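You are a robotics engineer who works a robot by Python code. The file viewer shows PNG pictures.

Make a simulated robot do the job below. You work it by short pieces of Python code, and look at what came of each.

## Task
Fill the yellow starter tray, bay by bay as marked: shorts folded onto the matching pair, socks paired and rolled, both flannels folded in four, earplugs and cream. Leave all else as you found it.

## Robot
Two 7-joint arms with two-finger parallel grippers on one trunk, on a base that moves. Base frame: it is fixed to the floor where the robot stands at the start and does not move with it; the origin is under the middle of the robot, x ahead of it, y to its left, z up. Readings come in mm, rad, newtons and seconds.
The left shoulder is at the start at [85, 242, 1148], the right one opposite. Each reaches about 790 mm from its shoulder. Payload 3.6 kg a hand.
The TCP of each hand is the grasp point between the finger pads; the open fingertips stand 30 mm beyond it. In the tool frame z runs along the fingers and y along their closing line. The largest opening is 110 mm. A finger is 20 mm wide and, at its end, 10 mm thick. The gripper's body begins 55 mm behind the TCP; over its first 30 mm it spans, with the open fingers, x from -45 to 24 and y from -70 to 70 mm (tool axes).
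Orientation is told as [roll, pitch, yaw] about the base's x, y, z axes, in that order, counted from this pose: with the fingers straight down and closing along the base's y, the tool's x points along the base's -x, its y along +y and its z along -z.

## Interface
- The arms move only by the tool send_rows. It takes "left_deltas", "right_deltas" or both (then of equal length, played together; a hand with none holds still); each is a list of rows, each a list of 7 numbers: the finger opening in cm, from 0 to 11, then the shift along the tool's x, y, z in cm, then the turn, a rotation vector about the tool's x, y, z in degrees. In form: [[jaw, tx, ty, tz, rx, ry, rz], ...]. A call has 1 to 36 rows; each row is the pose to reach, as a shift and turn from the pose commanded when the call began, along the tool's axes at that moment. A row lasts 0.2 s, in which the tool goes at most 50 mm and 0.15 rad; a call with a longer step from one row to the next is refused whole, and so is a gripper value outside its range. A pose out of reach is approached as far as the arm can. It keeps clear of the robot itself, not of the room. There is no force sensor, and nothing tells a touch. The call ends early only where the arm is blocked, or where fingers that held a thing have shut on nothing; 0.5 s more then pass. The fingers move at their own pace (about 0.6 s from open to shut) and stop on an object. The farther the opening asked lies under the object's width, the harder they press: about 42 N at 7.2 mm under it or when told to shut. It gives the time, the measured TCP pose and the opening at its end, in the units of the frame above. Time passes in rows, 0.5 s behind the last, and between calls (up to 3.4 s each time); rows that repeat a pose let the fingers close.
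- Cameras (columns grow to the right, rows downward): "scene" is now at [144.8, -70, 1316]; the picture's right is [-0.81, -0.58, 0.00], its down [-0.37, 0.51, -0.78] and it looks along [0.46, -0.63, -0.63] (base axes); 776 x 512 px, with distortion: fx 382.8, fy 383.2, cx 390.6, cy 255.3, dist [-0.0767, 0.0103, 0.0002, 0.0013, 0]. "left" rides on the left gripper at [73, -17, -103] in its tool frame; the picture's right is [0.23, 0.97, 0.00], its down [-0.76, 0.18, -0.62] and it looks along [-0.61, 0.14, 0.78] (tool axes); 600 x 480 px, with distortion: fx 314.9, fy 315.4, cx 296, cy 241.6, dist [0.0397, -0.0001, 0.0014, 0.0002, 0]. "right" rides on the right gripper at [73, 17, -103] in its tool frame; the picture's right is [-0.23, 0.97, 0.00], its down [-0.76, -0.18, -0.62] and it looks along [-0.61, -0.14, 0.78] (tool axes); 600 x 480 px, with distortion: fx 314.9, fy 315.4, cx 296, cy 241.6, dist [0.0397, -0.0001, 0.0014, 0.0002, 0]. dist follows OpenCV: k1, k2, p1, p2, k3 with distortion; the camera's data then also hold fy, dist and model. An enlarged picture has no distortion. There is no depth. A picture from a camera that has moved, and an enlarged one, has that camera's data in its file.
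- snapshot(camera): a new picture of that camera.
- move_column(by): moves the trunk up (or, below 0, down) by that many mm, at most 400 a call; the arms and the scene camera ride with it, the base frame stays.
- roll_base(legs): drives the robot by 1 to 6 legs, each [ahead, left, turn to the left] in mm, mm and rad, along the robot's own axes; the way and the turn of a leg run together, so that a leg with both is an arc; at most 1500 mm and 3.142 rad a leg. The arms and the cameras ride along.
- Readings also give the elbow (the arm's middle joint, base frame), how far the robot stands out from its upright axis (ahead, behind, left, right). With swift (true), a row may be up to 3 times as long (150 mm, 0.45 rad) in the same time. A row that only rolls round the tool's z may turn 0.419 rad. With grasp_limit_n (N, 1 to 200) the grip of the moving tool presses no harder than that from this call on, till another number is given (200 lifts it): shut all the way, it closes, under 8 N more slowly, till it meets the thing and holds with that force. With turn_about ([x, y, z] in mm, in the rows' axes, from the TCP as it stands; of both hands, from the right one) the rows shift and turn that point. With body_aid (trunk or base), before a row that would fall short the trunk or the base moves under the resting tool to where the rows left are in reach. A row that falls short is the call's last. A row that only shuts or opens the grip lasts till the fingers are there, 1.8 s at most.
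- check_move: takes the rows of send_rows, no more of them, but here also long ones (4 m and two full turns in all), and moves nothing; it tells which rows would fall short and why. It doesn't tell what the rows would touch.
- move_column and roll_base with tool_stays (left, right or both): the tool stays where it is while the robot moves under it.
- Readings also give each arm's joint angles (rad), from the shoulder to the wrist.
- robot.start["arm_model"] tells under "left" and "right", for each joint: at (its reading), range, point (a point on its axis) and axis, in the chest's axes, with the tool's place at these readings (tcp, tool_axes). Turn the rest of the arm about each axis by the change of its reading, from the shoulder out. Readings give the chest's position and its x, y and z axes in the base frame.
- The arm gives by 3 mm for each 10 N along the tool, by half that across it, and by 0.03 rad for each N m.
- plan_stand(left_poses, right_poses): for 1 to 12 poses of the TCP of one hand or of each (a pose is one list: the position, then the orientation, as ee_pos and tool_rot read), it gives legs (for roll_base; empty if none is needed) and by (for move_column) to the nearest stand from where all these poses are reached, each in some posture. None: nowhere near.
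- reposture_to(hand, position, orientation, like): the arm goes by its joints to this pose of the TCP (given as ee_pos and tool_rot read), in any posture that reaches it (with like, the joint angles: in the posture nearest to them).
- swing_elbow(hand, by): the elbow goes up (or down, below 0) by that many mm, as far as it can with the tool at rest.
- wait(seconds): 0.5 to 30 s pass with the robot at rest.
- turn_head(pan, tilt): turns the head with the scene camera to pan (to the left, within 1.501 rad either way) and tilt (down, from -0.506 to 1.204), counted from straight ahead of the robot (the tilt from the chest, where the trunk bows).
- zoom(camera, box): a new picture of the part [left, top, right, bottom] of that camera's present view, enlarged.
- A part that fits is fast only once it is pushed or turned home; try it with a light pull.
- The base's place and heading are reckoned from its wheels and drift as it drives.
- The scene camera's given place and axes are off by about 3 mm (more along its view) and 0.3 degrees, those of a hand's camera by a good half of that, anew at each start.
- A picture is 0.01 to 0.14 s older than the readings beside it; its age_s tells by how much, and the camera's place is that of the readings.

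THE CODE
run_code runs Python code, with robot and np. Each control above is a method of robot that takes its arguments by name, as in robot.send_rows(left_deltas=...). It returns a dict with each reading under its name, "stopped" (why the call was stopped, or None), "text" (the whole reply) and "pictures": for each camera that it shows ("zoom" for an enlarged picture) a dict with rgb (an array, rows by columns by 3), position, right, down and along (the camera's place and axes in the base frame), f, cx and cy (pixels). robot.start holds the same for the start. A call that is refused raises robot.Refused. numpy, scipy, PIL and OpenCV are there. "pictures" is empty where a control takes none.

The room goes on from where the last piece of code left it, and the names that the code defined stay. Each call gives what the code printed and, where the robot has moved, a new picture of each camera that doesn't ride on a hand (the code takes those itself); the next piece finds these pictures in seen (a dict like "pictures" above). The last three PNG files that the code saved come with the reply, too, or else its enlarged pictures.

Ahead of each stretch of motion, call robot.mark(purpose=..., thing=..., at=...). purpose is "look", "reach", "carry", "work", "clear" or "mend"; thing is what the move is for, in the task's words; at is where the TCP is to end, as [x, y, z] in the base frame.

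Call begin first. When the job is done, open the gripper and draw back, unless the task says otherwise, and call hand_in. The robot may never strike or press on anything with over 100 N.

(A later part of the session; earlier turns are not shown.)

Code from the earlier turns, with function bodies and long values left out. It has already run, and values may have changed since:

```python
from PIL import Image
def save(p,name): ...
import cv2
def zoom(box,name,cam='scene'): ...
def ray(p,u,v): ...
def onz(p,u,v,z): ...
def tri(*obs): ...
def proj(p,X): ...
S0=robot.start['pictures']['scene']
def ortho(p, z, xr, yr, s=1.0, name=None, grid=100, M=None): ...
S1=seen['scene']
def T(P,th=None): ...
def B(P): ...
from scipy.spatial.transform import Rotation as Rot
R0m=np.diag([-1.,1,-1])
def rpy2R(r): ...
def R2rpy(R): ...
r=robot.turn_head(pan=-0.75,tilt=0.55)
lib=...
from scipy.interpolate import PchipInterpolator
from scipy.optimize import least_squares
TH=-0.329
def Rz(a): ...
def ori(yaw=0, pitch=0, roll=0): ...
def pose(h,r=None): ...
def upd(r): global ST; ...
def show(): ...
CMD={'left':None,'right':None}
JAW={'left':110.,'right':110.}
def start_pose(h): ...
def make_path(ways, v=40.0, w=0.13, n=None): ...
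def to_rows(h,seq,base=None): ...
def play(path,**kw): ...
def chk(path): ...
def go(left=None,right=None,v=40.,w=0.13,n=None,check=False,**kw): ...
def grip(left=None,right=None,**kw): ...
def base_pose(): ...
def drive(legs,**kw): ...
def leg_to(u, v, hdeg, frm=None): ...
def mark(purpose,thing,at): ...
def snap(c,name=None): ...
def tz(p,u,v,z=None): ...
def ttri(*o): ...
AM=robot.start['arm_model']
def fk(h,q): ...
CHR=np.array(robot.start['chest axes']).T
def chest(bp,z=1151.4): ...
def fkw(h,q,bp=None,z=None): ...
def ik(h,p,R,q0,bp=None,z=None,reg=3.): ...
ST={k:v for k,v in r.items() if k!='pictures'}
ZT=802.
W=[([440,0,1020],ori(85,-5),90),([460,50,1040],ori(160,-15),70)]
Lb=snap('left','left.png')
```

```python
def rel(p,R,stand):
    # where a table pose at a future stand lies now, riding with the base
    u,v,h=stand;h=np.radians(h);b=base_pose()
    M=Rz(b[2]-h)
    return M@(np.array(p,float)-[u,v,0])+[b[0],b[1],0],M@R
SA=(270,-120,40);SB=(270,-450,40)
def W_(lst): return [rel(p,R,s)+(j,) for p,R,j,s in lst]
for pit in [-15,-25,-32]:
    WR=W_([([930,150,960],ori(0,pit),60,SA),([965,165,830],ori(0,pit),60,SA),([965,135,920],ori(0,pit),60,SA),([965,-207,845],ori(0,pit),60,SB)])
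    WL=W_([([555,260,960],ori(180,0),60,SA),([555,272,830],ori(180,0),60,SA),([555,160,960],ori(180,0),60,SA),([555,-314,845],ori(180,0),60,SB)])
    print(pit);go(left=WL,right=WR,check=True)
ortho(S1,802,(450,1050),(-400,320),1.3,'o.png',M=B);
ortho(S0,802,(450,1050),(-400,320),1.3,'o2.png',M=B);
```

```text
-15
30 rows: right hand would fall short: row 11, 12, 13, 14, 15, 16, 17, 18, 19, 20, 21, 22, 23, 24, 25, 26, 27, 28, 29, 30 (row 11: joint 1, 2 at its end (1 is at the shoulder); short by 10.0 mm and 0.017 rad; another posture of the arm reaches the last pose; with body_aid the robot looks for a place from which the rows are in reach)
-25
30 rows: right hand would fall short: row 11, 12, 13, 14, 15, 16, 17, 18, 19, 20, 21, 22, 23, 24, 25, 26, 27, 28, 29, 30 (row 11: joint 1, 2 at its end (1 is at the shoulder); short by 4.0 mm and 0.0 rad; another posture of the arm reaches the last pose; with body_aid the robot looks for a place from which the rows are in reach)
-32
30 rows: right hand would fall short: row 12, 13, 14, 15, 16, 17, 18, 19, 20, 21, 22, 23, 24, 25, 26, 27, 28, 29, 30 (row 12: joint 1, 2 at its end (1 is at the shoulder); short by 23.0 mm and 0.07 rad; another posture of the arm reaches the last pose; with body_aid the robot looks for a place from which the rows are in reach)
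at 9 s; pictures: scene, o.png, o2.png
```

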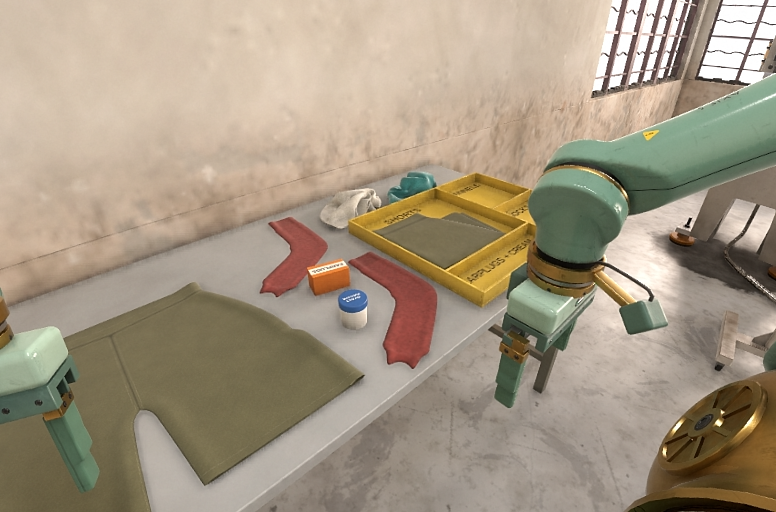

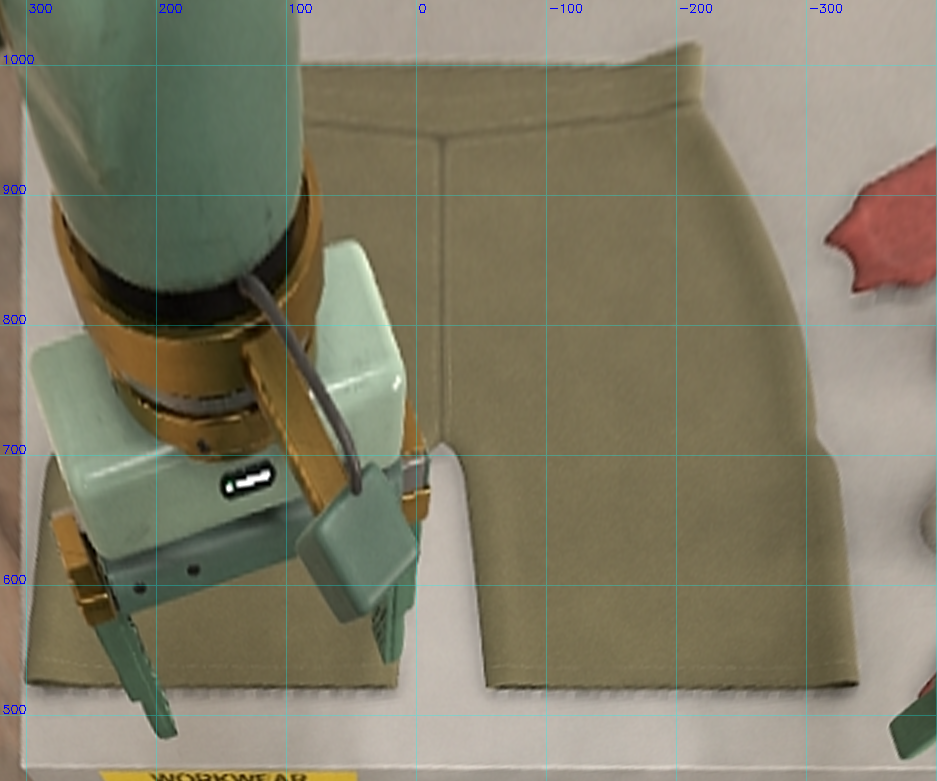

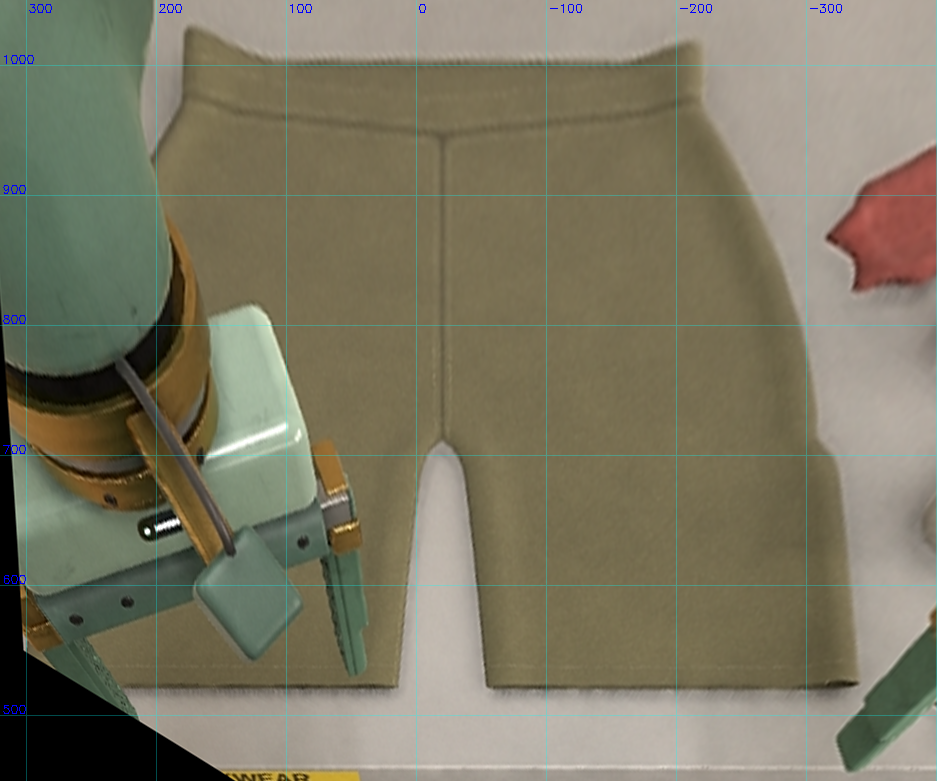

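```python
ql=ST['left_joint angles']
print(fk('left',ql)[0],fk('right',ql)[0],fk('left',ql)[2][3],fk('right',ql)[2][3])
rng=np.random.default_rng(0)
def sols(h,p,R,stand=None,n=40,z=None):
    bp=None if stand is None else (stand[0],stand[1],np.radians(stand[2]))
    lo,hi=np.array(AM[h]['range']).T;out=[]
    for i in range(n):
        q,e=ik(h,np.array(p,float),R,rng.uniform(lo,hi),bp,z,reg=0.3)
        if e<2: out.append((q,fkw(h,q,bp,z)[2][3],np.minimum(q-lo,hi-q).min()))
    out.sort(key=lambda s:-s[2])
    return out
for s in sols('right',[965,165,830],ori(0,-25),SA)[:16]: print(s[0].round(2),s[1].round(),round(s[2],2))
```

```text
[406.69760085  49.70003202 -36.78640235] [406.53113647 -49.32990021 -36.7562959 ] [317.78425421 294.9850445   80.04643777] [ 317.73143928 -294.51989804   80.14621005]
[ 1.55  0.19 -1.73  0.63  1.56 -1.35  1.68] [ 745.  -76. 1080.] 0.59
[ 1.6   0.17 -1.91  0.63 -2.17  1.28 -2.18] [ 745.  -72. 1091.] 0.58
[ 1.63  0.16 -2.01  0.63  1.77 -1.25  1.67] [ 744.  -70. 1096.] 0.56
[ 1.56  0.19 -1.77  0.63 -2.31  1.34 -2.21] [ 745.  -75. 1082.] 0.55
[ 1.33  0.14 -0.96  0.63  0.97 -1.58  1.6 ] [ 728.  -76. 1034.] 0.54
[ 1.64  0.16 -2.05  0.63 -2.02  1.23 -2.15] [ 744.  -68. 1099.] 0.51
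[ 1.27  0.08 -0.68  0.63  0.74 -1.62  1.53] [ 716.  -70. 1022.] 0.48
[ 1.26  0.08 -0.66  0.63  0.72 -1.62  1.52] [ 715.  -69. 1021.] 0.48
[ 1.66  0.15 -2.12  0.63  1.85 -1.2   1.66] [ 743.  -67. 1102.] 0.45
[ 1.24  0.03 -0.5   0.63  0.58 -1.63  1.48] [ 708.  -64. 1016.] 0.44
[ 1.22 -0.01 -0.36  0.63  0.44 -1.64  1.43] [ 701.  -58. 1012.] 0.39
[ 1.51  0.19 -1.59  0.63 -2.49  1.4  -2.26] [ 743.  -78. 1071.] 0.37
[ 1.49  0.19 -1.52  0.63 -2.56  1.42 -2.28] [ 743.  -79. 1067.] 0.31
[ 1.2  -0.12  0.02  0.63  2.27  1.6  -2.81] [ 682.  -41. 1009.] 0.19
[ 1.73  0.09 -2.44  0.63  2.13 -1.08  1.61] [ 736.  -54. 1118.] 0.13
[ 1.22 -0.23  0.37  0.63  1.99  1.52 -2.88] [ 666.  -25. 1015.] 0.12
at 9 s; pictures: none, as the robot has not moved
```

```python
def repost(h,p,R,like=None):
    a=dict(hand=h,position=[float(x) for x in B(p)],orientation=[float(x) for x in R2rpy(Rz(TH)@R)])
    if like is not None: a['like']=[float(x) for x in like]
    r=upd(robot.reposture_to(**a)); CMD[h]=None
    if r['stopped']: print('STOPPED',r['stopped'])
    return r
p,R=rel([900,130,990],ori(0,-25),SA)
q,e=ik('right',p,R,np.array([1.65,0.2,-1.8,0.9,-2.2,1.5,-2.2]));print(p,q,e)
mark("reach","shorts, left corner of the waistband",[900,130,990])
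repost('right',p,R,q); show()
lg=leg_to(*SA);print(lg)
drive([lg]); 
upd(robot.turn_head(pan=-0.25,tilt=0.9)); show()
```

```text
[ 640.47820492 -215.72002801  990.        ] [ 1.96239082  0.4728232  -1.86310544  1.37248604 -2.31164524  1.7130669
 -2.04532237] 0.0538772955660256
left [ 459.8   49.9 1040.2] [  0.2 -15.  159.7] jaw 70.0 q [ 1.82  0.26 -1.41  1.52 -2.24  2.44  0.03] elb [ 393.  295. 1172.]
right [ 640.9 -215.4  989.5] [  0.1 -24.8 -40. ] jaw 109.9 q [ 1.96  0.48 -1.86  1.38 -2.31  1.72 -2.05] elb [ 370. -362. 1199.]
base [-2.6 -1.6] -0.1 chest z 1150.6 t 12.9 out [700.0, 300.0, 360.0, 440.0] stopped None
[220.2485040275184, -208.58315322266495, 0.6991317007977318]
left [ 590.8  220.9 1040. ] [   0.2  -15.  -159.5] jaw 70.0 q [ 1.82  0.26 -1.41  1.52 -2.24  2.44  0.03] elb [ 380.  362. 1172.]
right [901.3 137.9 989.9] [  0.1 -24.8   0.7] jaw 109.9 q [ 1.96  0.48 -1.86  1.38 -2.31  1.71 -2.05] elb [ 792. -149. 1199.]
base [ 273.2 -117.1] 41.0 chest z 1150.7 t 18.4 out [700.0, 310.0, 360.0, 440.0] stopped None
at 18 s; pictures: scene
```

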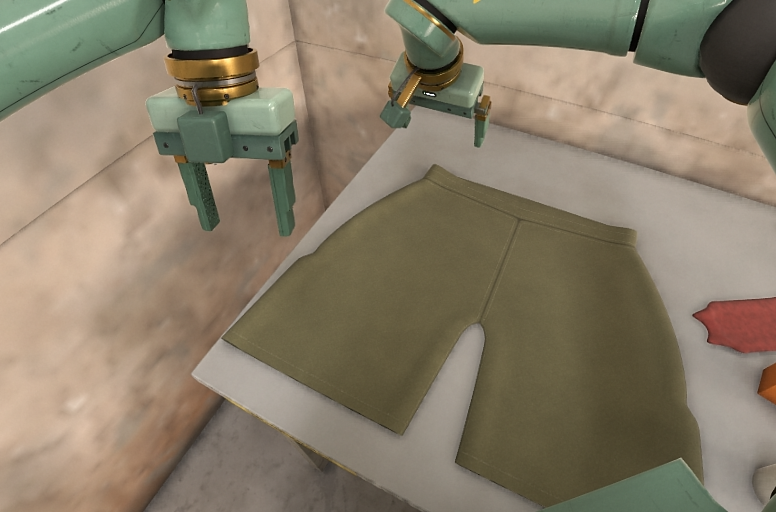

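```python
S3=seen['scene']
ortho(S3,802,(420,1080),(-400,340),1.25,'o.png',M=B,grid=50);
L3=snap('left','left.png');R3=snap('right','right.png')
```

```text
at 18 s; pictures: o.png, left.png, right.png
```

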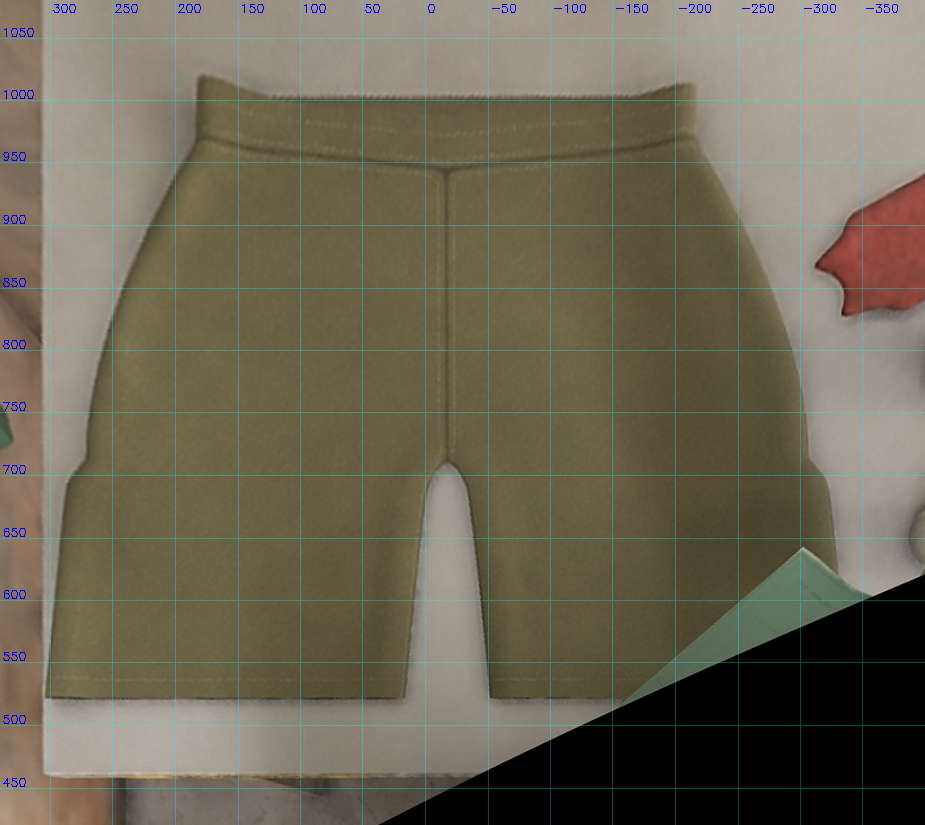

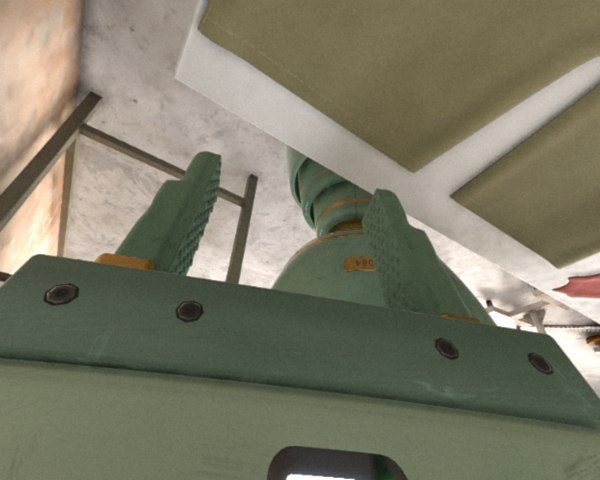

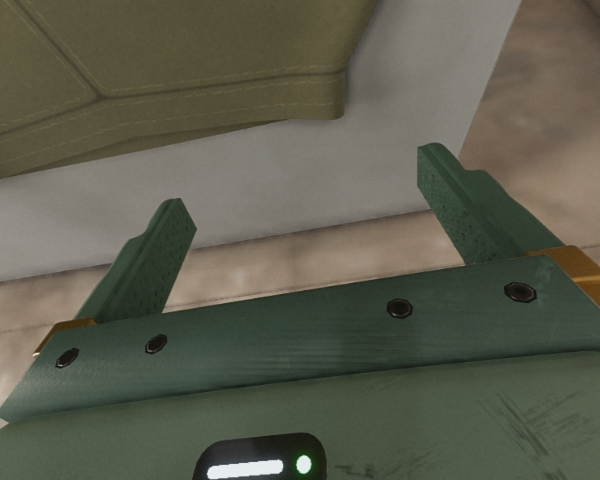

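```python
print('table corner',ttri((S3,192,375),(L3,176,77)))
print('hem L outer',ttri((S3,222,337),(L3,198,30)))
print('hem L inner',ttri((S3,401,435),(L3,414,171)))
print('hem R inner',ttri((S3,455,462),(L3,451,196)))
print('waist centre',ttri((S3,518,220),(R3,101,98)))
print('waist L',ttri((S3,435,164),(R3,343,117)))
print('waist L seam',ttri((S3,425,177),(R3,346,70)))
print('rack',tz(L3,95,95,0),tz(L3,252,178,0))
print('table left edge',tz(R3,520,5),tz(R3,462,150))
zoom([400,140,480,200],'z1.png');zoom([190,290,290,390],'z2.png');
```

```text
table corner (array([462.5, 302.3, 797.1]), [2.8, 2.8])
hem L outer (array([523.2, 295.9, 809.8]), [2.1, 2.1])
hem L inner (array([523.6,  16.1, 801.7]), [2.2, 2.2])
hem R inner (array([524. , -54. , 804.5]), [2.7, 2.7])
waist centre (array([941.3, -17.5, 806.9]), [4.9, 4.9])
waist L (array([1036.4,  181.9,  789.9]), [2.1, 2.1])
waist L seam (array([989.7, 186.8, 786.2]), [0.4, 0.4])
rack [-302.7  602.7    0. ] [-318.3  -60.5    0. ]
table left edge [962.6 315.2 802. ] [1118.5  316.1  802. ]
at 18 s; pictures: z1.png, z2.png
```

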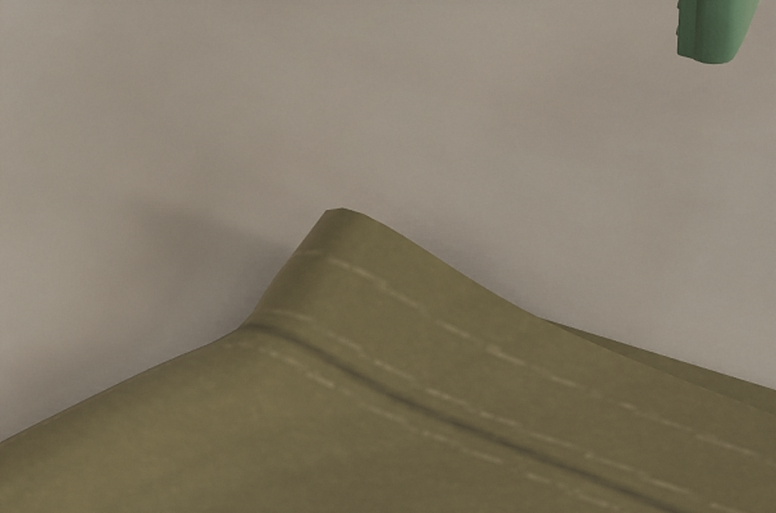

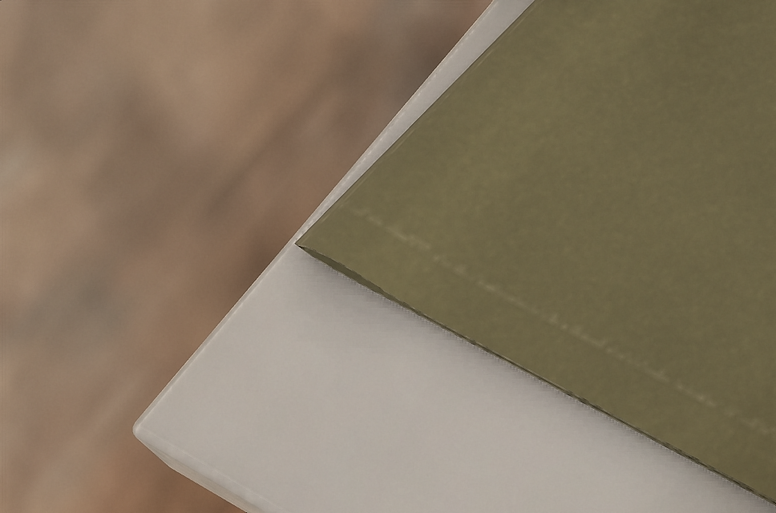

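```python
ZT=800.
def drop(R,jaw=50):
    c=[R@np.array([x,y,30]) for x in (-10,10) for y in (-jaw/2-10,jaw/2+10)]
    return -min(q[2] for q in c)
def at(u,v,h,R,jaw=50):
    # TCP pose whose fingertips' middle is over (u,v) and lowest corner h above the table
    t=R@np.array([0,0,30.]); return ([u-t[0],v-t[1],ZT+h+drop(R,jaw)],R,jaw)
RL=ori(180,0);RR=ori(0,-22)
WL=[at(560,272,45,RL,56)];WR=[at(978,160,55,RR,60)]
go(left=WL,right=WR,check=True)
mark("reach","shorts, left corners of hem and waistband",WL[0][0])
go(left=WL,right=WR);show()
L4=snap('left','left.png');R4=snap('right','right.png')
```

```text
6 rows: every row is in reach
left [560.3 271.7 875.2] [   0.2    0.  -179.9] jaw 57.4 q [ 1.45  0.53 -1.46  1.82 -2.46  1.94 -0.08] elb [ 300.  399. 1066.]
right [966.3 159.9 886.3] [  0.1 -22.   -0.1] jaw 59.8 q [ 1.7   0.31 -1.82  0.83 -2.23  1.46 -2.22] elb [ 773.  -97. 1124.]
base [ 273.2 -117.1] 41.0 chest z 1150.6 t 20.5 out [740.0, 310.0, 440.0, 380.0] stopped None
at 21 s; pictures: scene, left.png, right.png
```

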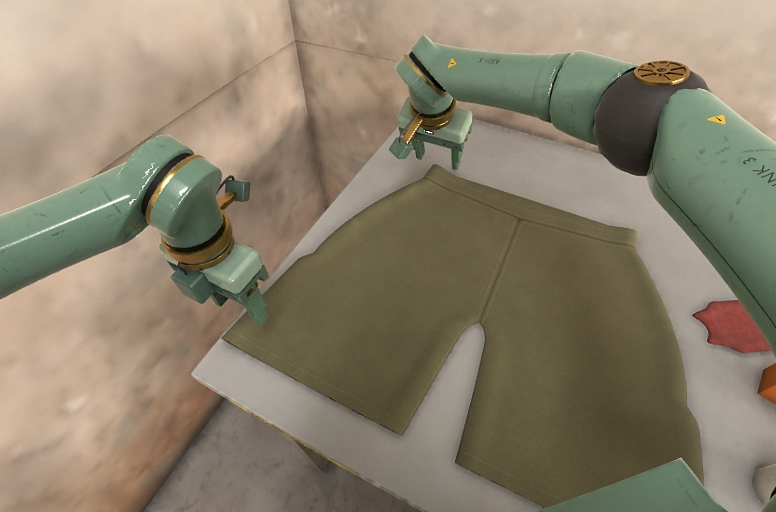

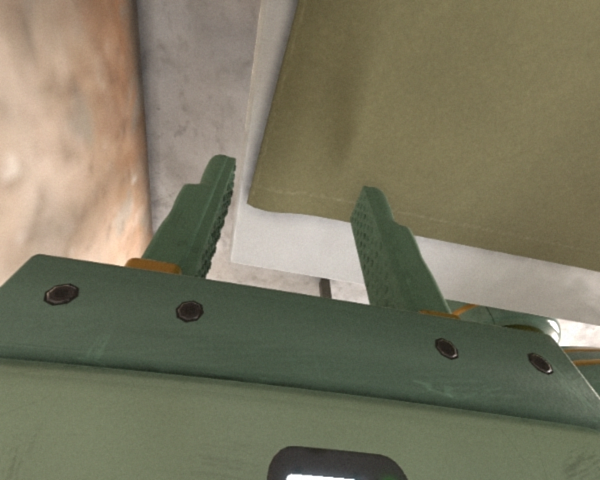

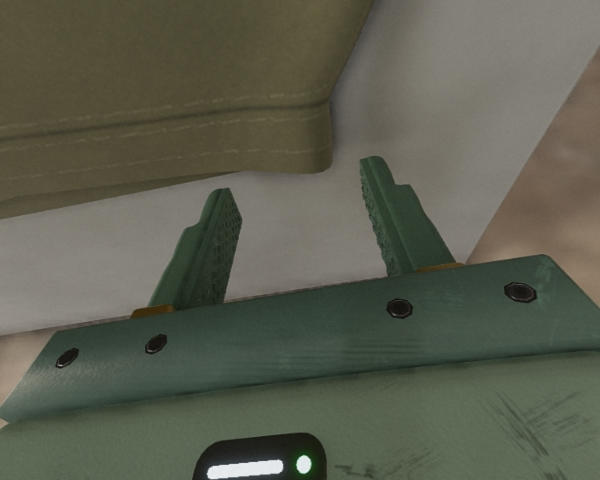

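```python
print('hem corner',ttri((L3,198,30),(L4,247,203)),tz(L4,247,203,804),'table corner',ttri((L3,176,77),(L4,231,262)))
print('edge',tz(L4,270,110,804),tz(L4,297,5,804),'table edge',tz(L4,250,100),tz(L4,260,5))
print('waist corner',ttri((R3,343,117),(R4,330,170)),'seam',ttri((R3,346,70),(R4,330,100)),'cross',ttri((R3,290,120),(R4,240,172)))
print(tz(R4,330,170,812),tz(R4,330,100,812),tz(R4,370,10,806))
print('table edge',tz(R4,595,55),tz(R4,470,258))
```

```text
hem corner (array([521.2, 294.9, 802.1]), [0.1, 0.1]) [522.4 294.7 804. ] table corner (array([469.9, 299.4, 804.8]), [0.1, 0.1])
edge [581.7 290.5 804. ] [626.9 286.7 804. ] table edge [583.  301.7 800. ] [623.  302.6 800. ]
waist corner (array([1003.1,  177.1,  828.3]), [0.3, 0.3]) seam (array([969.1, 183.5, 813.3]), [0.3, 0.3]) cross (array([982.9, 130.5, 836.8]), [1.7, 1.7])
[1021.8  177.4  812. ] [969.7 183.5 812. ] [936.8 205.2 806. ]
table edge [993.1 320.6 800. ] [1240.2  322.1  800. ]
at 21 s; pictures: none, as the robot has not moved
```

```python
def draw(p,lines,name,s=1.5):
    im=cv2.resize(p['rgb'],None,fx=s,fy=s,interpolation=cv2.INTER_CUBIC)
    for pts,col in lines:
        pts=np.array(pts,float)
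        if len(pts)>1: pts=np.vstack([np.linspace(pts[i],pts[i+1],30) for i in range(len(pts)-1)])
        P=B(pts); ok=((P-p['position'])@p['along'])/np.linalg.norm(P-p['position'],axis=1)>0.5
        for q in proj(p,P[ok]) if ok.any() else []:
            cv2.circle(im,(int(round((q[0]+.5)*s-.5)),int(round((q[1]+.5)*s-.5))),1 if len(pts)>1 else 3,col,-1)
    Image.fromarray(im).save(name)
def tips(h):
    p,R=pose(h);j=ST[h+'_gripper_width']/2
    return [([p+R@[x,s*y,30] for x,y in [(-10,j),(10,j),(10,j+10),(-10,j+10),(-10,j)]],(255,0,0)) for s in (-1,1)]
edge=[([[460,303,800],[1212,303,800],[1212,-300,800]],(0,0,255))]
draw(R4,tips('right')+edge,'a.png');draw(R3,edge,'b.png');draw(seen['scene'],tips('right')+tips('left')+edge,'c.png')
print(T(R3['position']),T(R4['position']))
```

```text
[ 791.88316608  153.17007304 1053.3       ] [860.17847535 176.59230034 955.        ]
at 21 s; pictures: a.png, b.png, c.png
```

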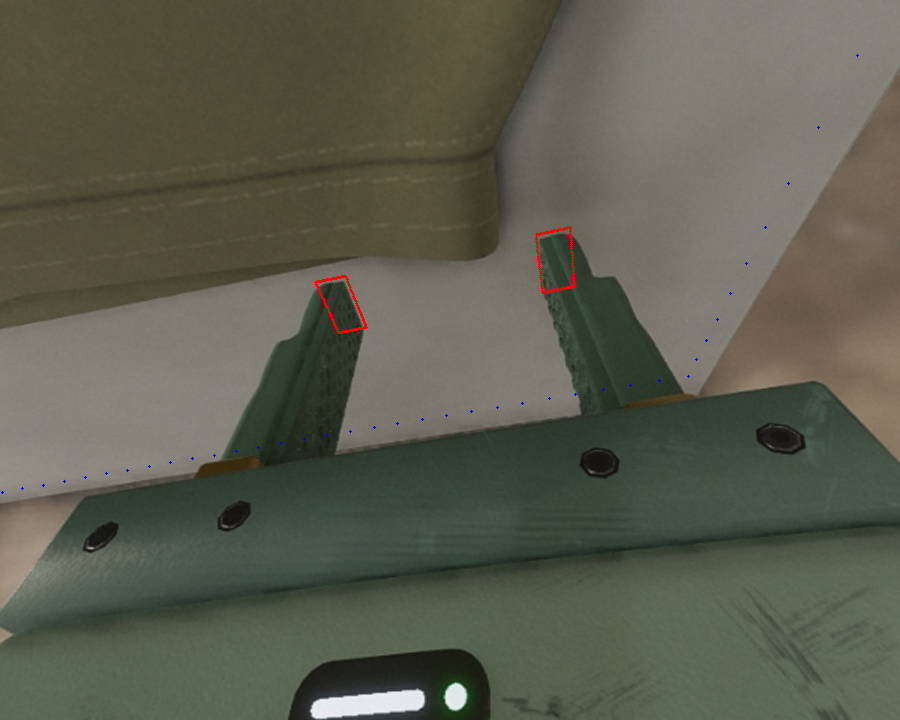

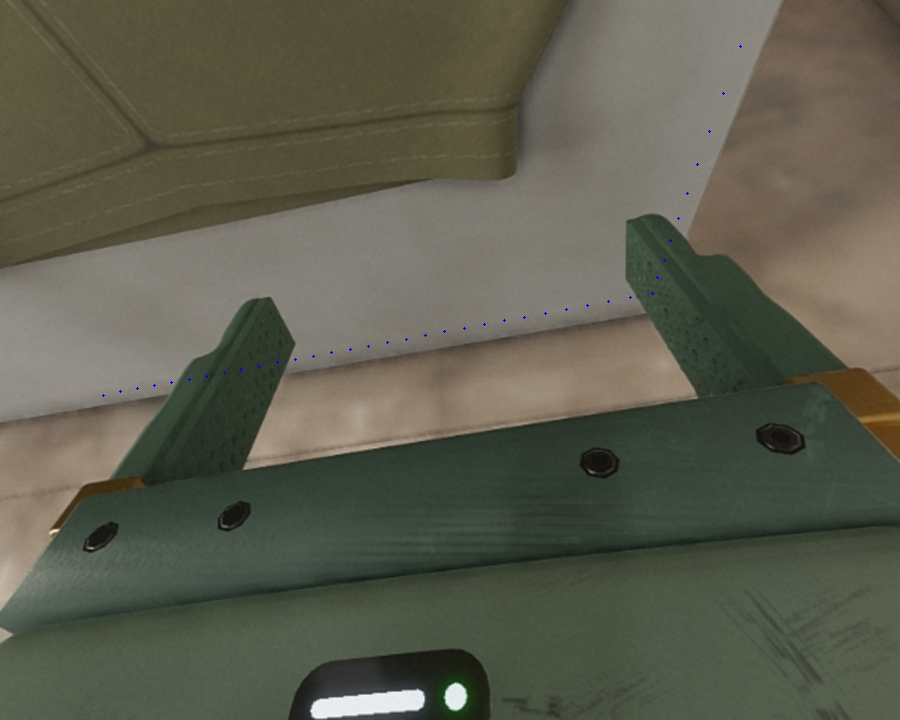

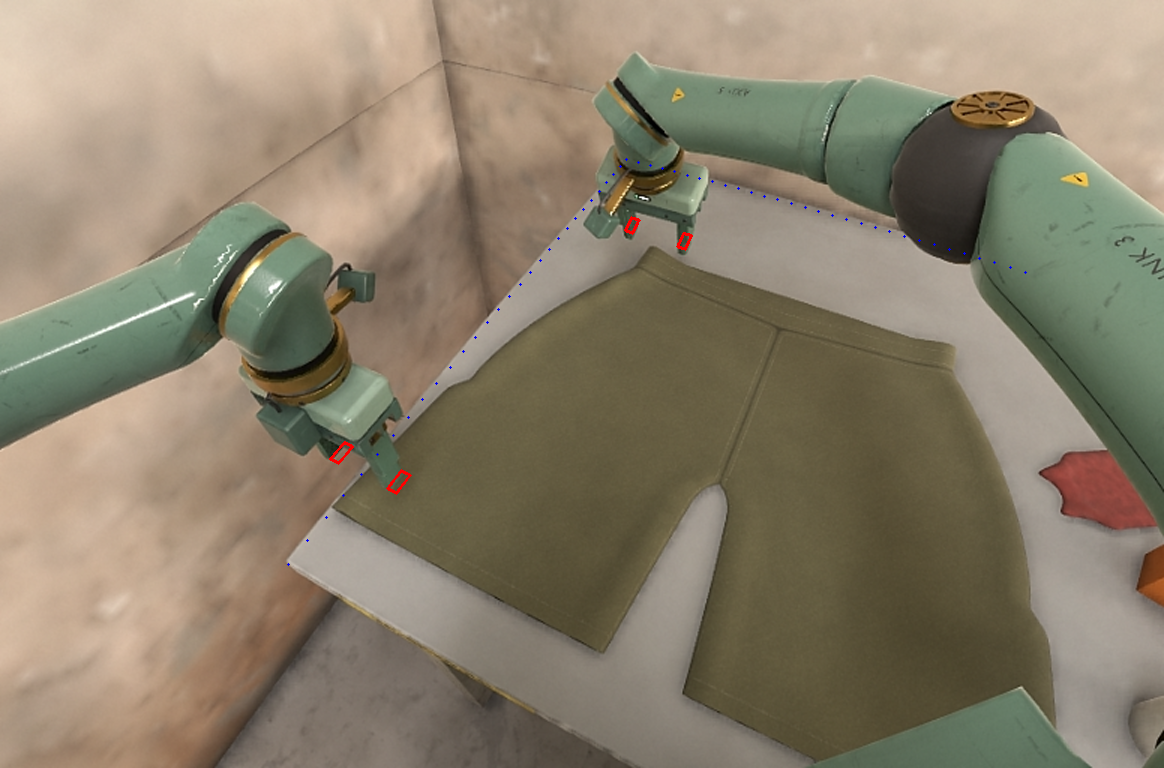

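```python
go(left=[at(560,269,0,RL,56)],right=[at(978,160,10,RR,60)],v=18);show()
def err(h): return (pose(h)[0]-CMD[h][0]).round(1)
print(err('left'),err('right'))
L5=snap('left','left.png');R5=snap('right','right.png')
```

```text
left [559.9 267.7 832.2] [ 3.000e-01  1.000e-01 -1.799e+02] jaw 57.4 q [ 1.37  0.52 -1.48  1.77 -2.5   1.86 -0.05] elb [ 298.  391. 1043.]
right [965.9 159.8 845. ] [ -0.1 -22.2   0.1] jaw 60.2 q [ 1.62  0.26 -1.82  0.74 -2.23  1.38 -2.21] elb [ 764.  -87. 1099.]
base [ 273.2 -117.1] 41.0 chest z 1150.9 t 21.7 out [740.0, 310.0, 440.0, 370.0] stopped None
[-0.1 -1.3  2.2] [-0.9 -0.2  3.4]
at 22 s; pictures: scene, left.png, right.png
```

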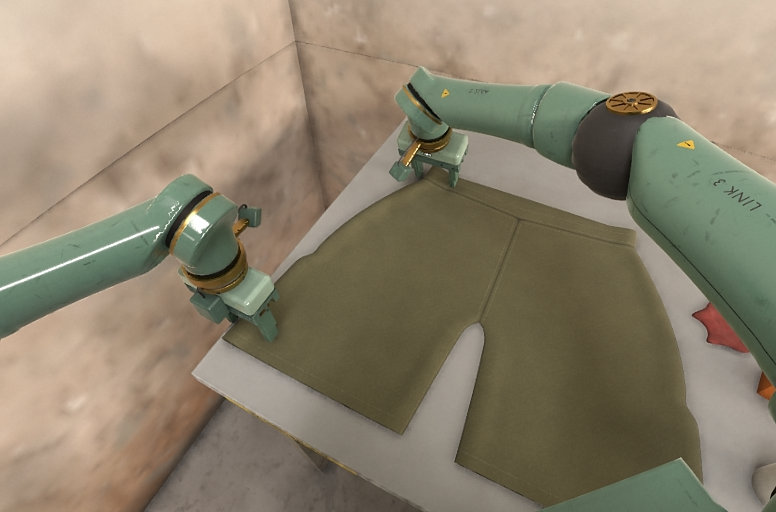

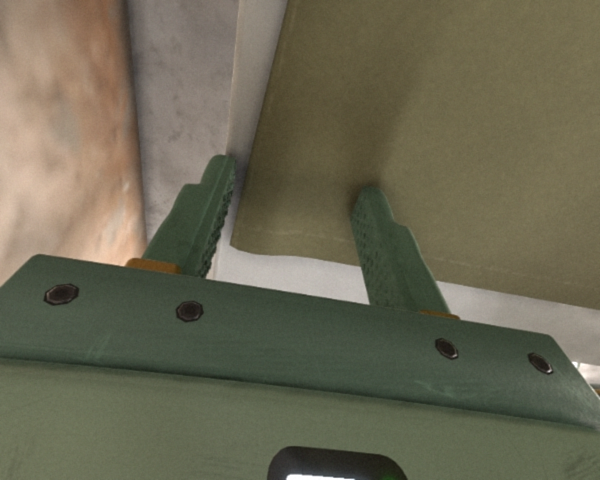

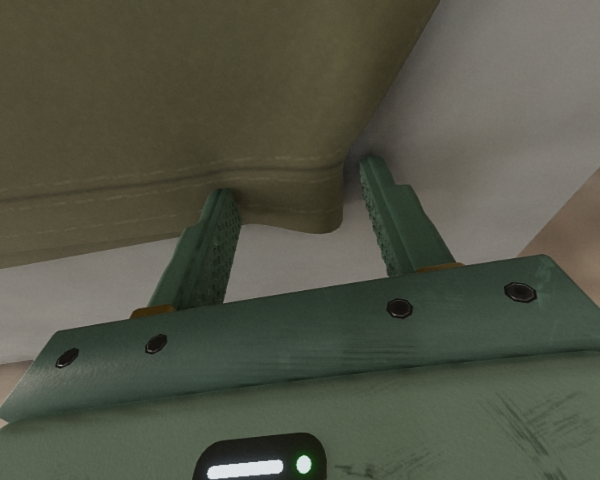

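```python
grip(left=0,right=0);show();print(err('left'),err('right'))
L5=snap('left','left.png');R5=snap('right','right.png')
```

```text
left [559.8 267.4 833.8] [ 1.0e-01  3.0e-01 -1.8e+02] jaw 3.5 q [ 1.37  0.52 -1.48  1.78 -2.51  1.86 -0.05] elb [ 298.  392. 1043.]
right [965.3 159.9 845.4] [ -0.2 -22.    0.2] jaw 4.9 q [ 1.62  0.26 -1.82  0.74 -2.23  1.38 -2.22] elb [ 764.  -86. 1099.]
base [ 273.2 -117.1] 41.0 chest z 1150.7 t 23.6 out [740.0, 310.0, 440.0, 370.0] stopped None
[-0.2 -1.6  3.8] [-1.4 -0.1  3.8]
at 24 s; pictures: scene, left.png, right.png
```

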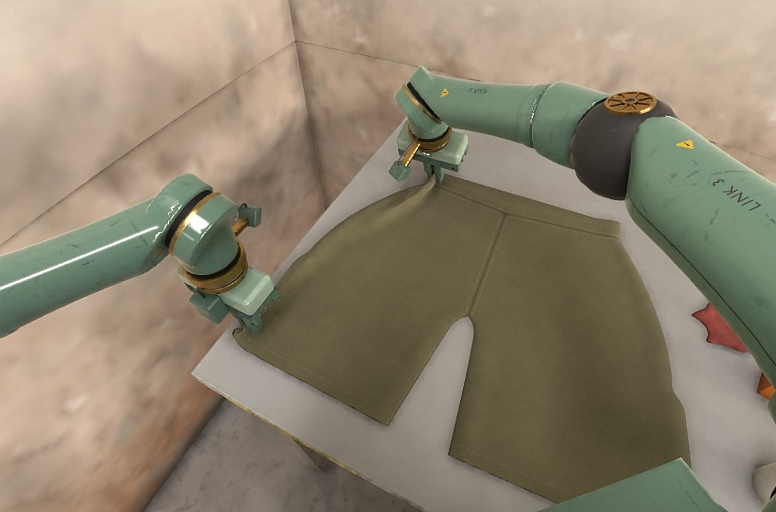

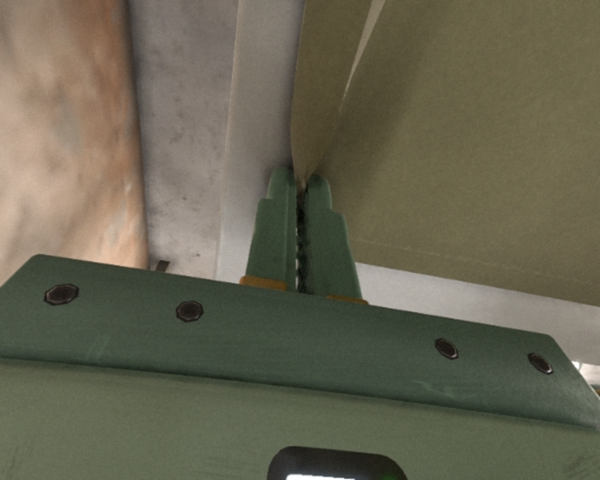

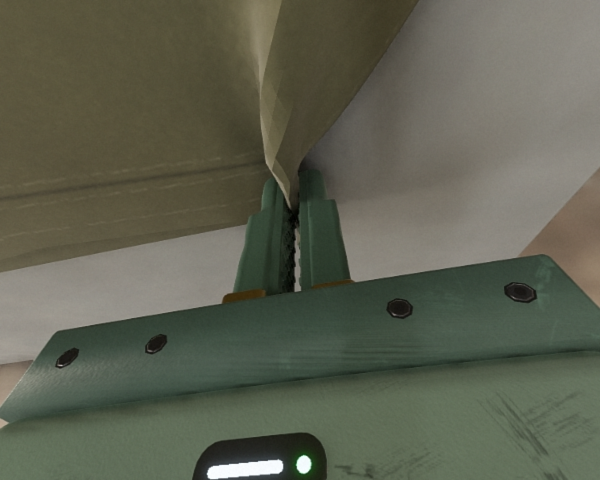

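```python
S5=seen['scene']
ortho(S5,803,(420,1080),(-400,340),1.25,'o.png',M=B,grid=50);
```

```text
at 24 s; pictures: o.png
```

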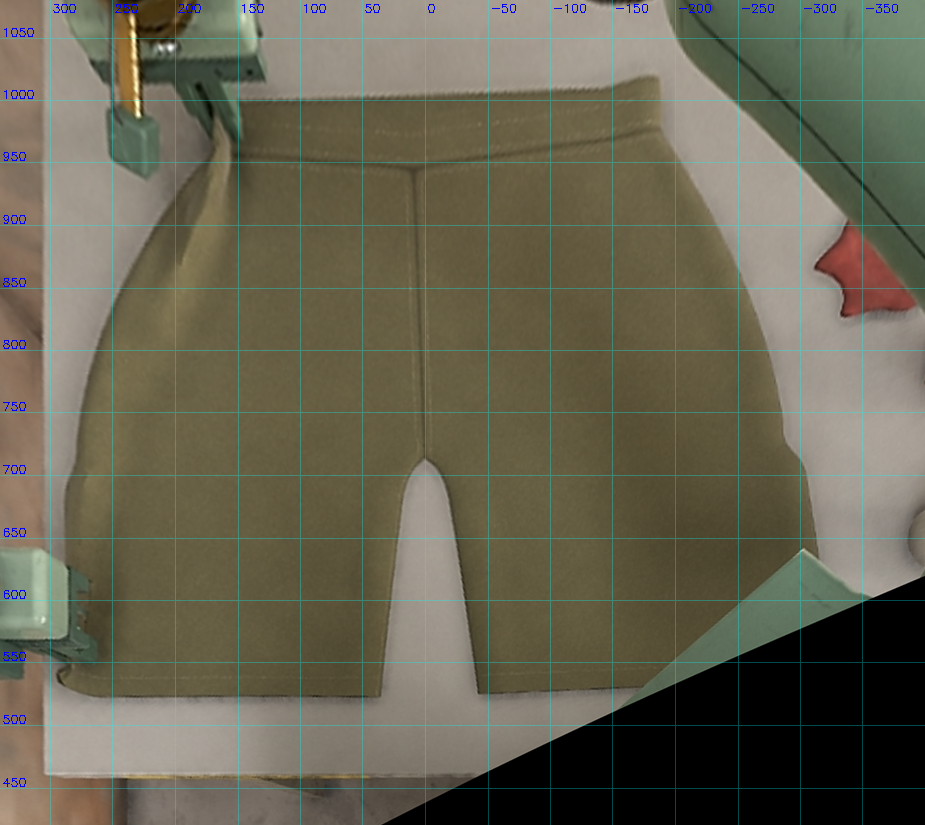

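```python
b=base_pose();SB=(b[0],b[1]-278,np.degrees(b[2]))
def tip(u,v,h,R,j=0): 
    p,R,_=at(u,v,h,R,0); return (p,R,j)
WL=[tip(562,245,55,RL),tip(565,165,115,RL)];WR=[tip(977,156,45,RR),tip(978,146,72,RR)]
eL=tip(571,-274,12,RL);eR=tip(987,-142,22,RR)
go(left=WL+[rel(*eL[:2],SB)],right=WR+[rel(*eR[:2],SB)],check=True)
mark("work","shorts, fold lengthwise",eL[0])
go(left=WL,right=WR,v=25);show()
S6=snap('scene','a.png')
if ST['left_gripper_width']>1.5 and ST['right_gripper_width']>1.5:
    drive([leg_to(*SB)]);show()
```

```text
11 rows: every row is in reach
left [565.2 164.  946.1] [-1.000e-01  0.000e+00 -1.799e+02] jaw 3.5 q [ 1.56  0.31 -1.41  1.95 -2.45  2.15  0.16] elb [ 365.  369. 1095.]
right [966.3 145.9 903.6] [ -0.2 -21.9   0.2] jaw 4.9 q [ 1.75  0.37 -1.84  0.94 -2.23  1.49 -2.21] elb [ 782. -115. 1139.]
base [ 273.2 -117. ] 41.0 chest z 1151.7 t 25.8 out [730.0, 310.0, 370.0, 400.0] stopped None
left [ 563.  -115.3  945.8] [-1.000e-01  0.000e+00 -1.799e+02] jaw 3.5 q [ 1.56  0.31 -1.41  1.95 -2.45  2.15  0.16] elb [ 363.   90. 1095.]
right [ 964.2 -133.3  903.4] [ -0.1 -21.9   0.2] jaw 4.9 q [ 1.75  0.37 -1.84  0.94 -2.23  1.49 -2.21] elb [ 780. -393. 1139.]
base [ 273.9 -397.5] 41.0 chest z 1151.8 t 28.4 out [730.0, 290.0, 370.0, 400.0] stopped None
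at 28 s; pictures: scene, a.png
```

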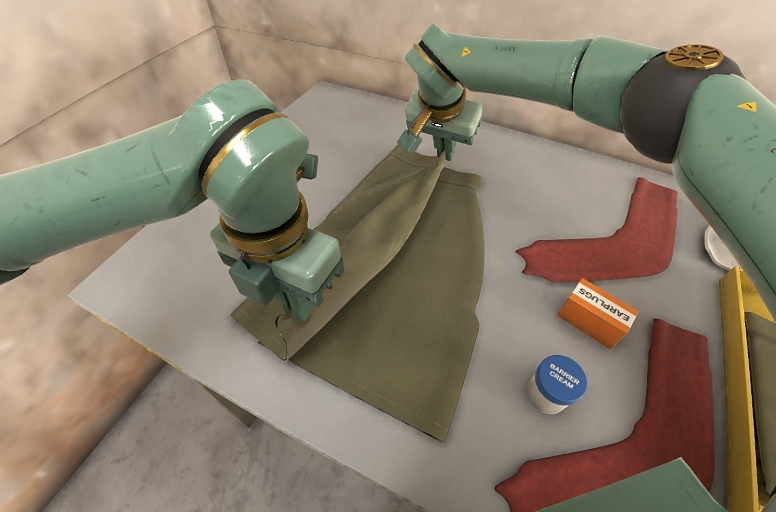

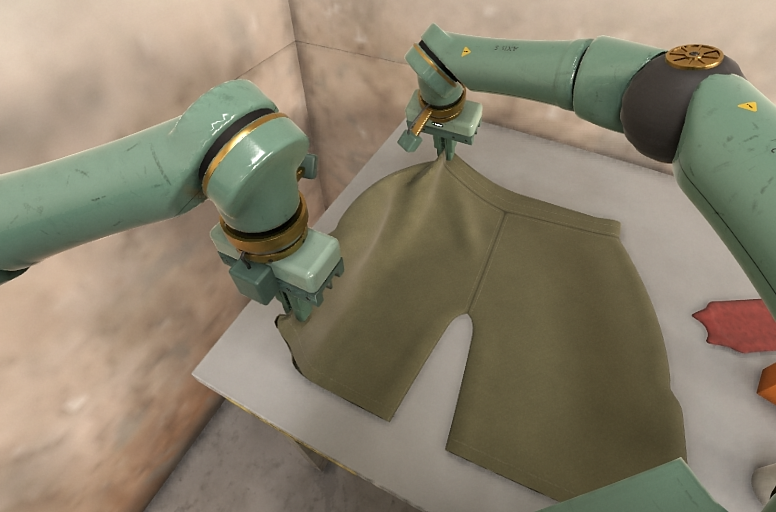

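```python
S7=seen['scene']
ortho(S7,803,(420,1220),(-650,150),1.15,'o.png',M=B,grid=50);
L7=snap('left','left.png');R7=snap('right','right.png')
```

```text
at 28 s; pictures: o.png, left.png, right.png
```

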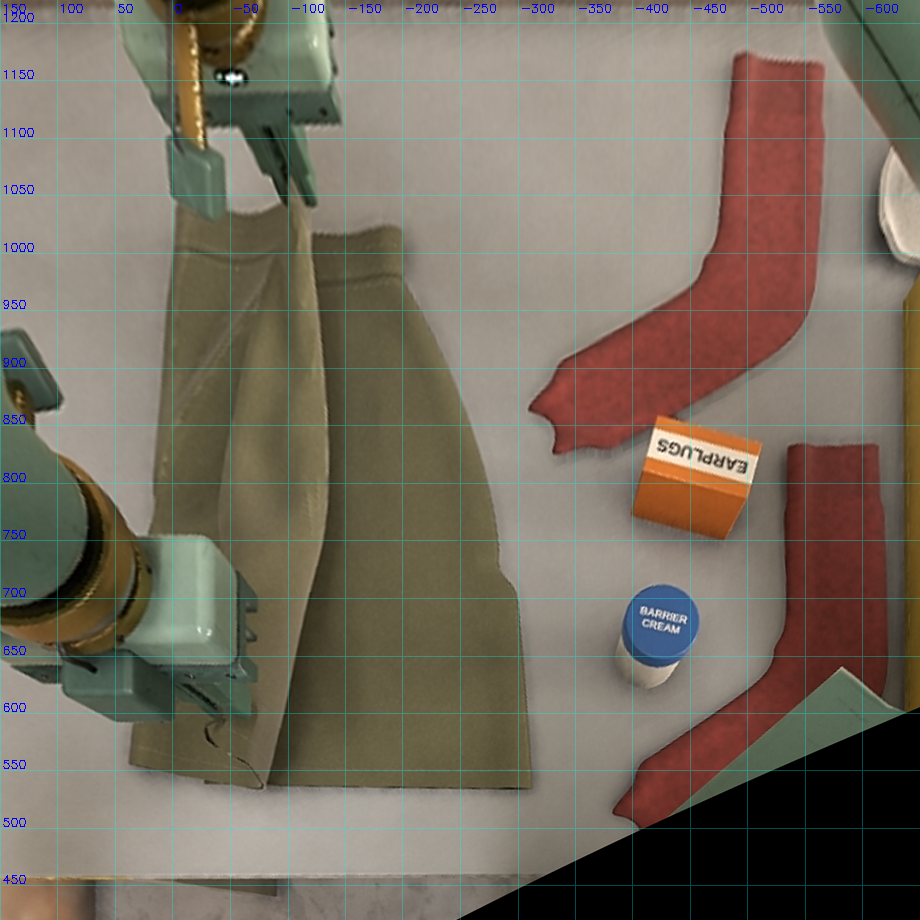

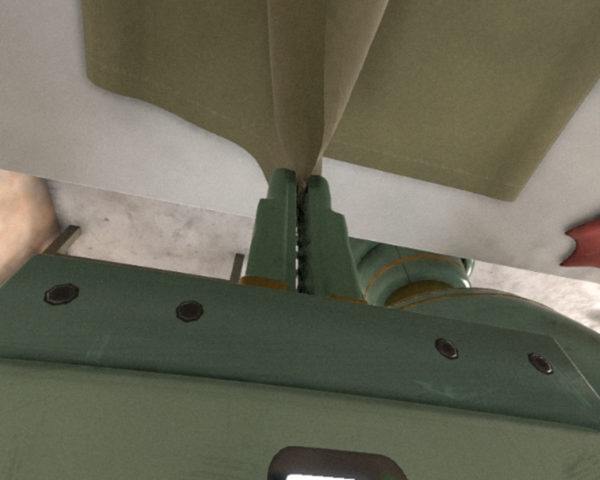

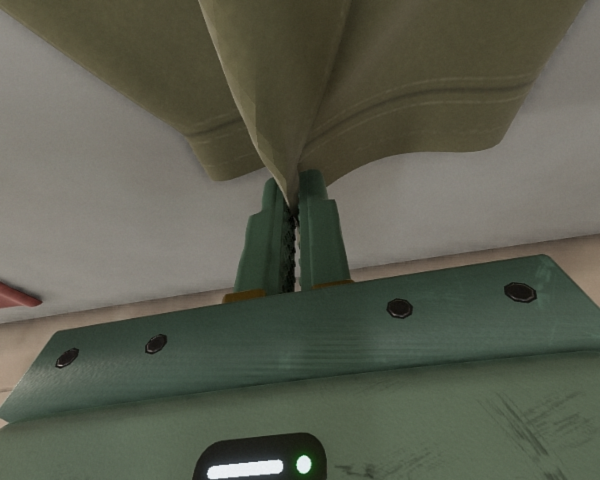

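```python
WL=[tip(569,-200,85,RL),tip(573,-262,14,RL)];WR=[tip(982,-141,55,RR),tip(986,-149,28,RR)]
go(left=WL,right=WR,check=True)
go(left=WL,right=WR,v=25);show();print(err('left'),err('right'))
L8=snap('left','left.png');R8=snap('right','right.png')
```

```text
6 rows: every row is in reach
left [ 573.  -262.   845.3] [  -0.2    0.2 -179.8] jaw 3.5 q [ 1.44 -0.08 -1.69  1.79 -2.51  1.89  0.57] elb [ 436.   -8. 1050.]
right [ 974.6 -147.8  859.9] [ -0.2 -21.9   0.2] jaw 4.9 q [ 1.66  0.39 -1.83  0.9  -2.23  1.39 -2.19] elb [ 780. -398. 1114.]
base [ 273.9 -397.1] 41.0 chest z 1151.7 t 30.7 out [730.0, 290.0, 300.0, 400.0] stopped None
[-0.  -0.   1.3] [-0.1  1.2  0.3]
at 31 s; pictures: scene, left.png, right.png
```

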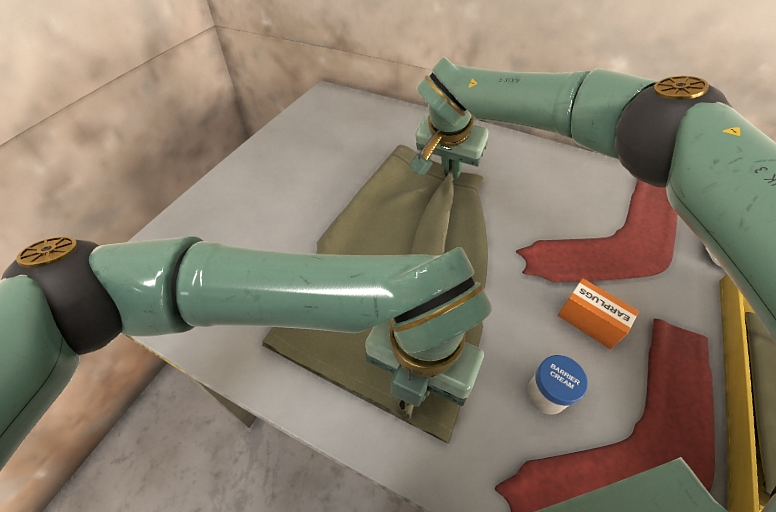

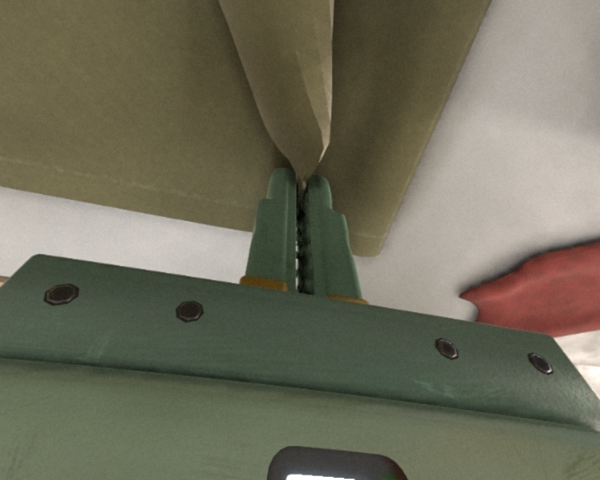

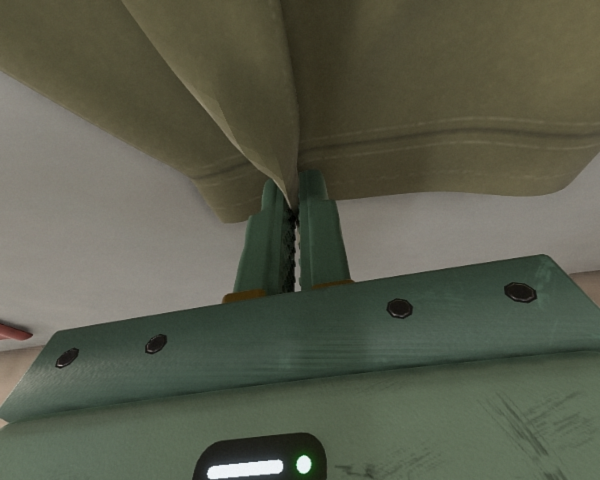

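```python
mark("clear","shorts",[573,-290,930])
grip(left=35,right=35)
WL=[tip(573,-282,20,RL,38),tip(573,-312,28,RL,40),tip(573,-315,100,RL,50)]
WR=[tip(986,-169,38,RR,38),tip(986,-199,48,RR,40),tip(960,-205,120,RR,50)]
go(left=WL,right=WR,v=25);show()
L8=snap('left','left.png');R8=snap('right','right.png')
```

```text
left [ 573.1 -314.7  929.9] [ 0.000e+00  1.000e-01 -1.799e+02] jaw 48.6 q [ 1.58 -0.24 -1.56  1.78 -2.4   2.04  0.62] elb [ 468.  -45. 1100.]
right [ 949.1 -204.4  952.1] [ -0.  -22.1  -0.1] jaw 49.0 q [ 1.91  0.66 -1.89  1.4  -2.27  1.59 -2.11] elb [ 804. -480. 1180.]
base [ 273.9 -397.2] 41.0 chest z 1151.6 t 33.5 out [670.0, 290.0, 310.0, 480.0] stopped None
at 33 s; pictures: scene, left.png, right.png
```

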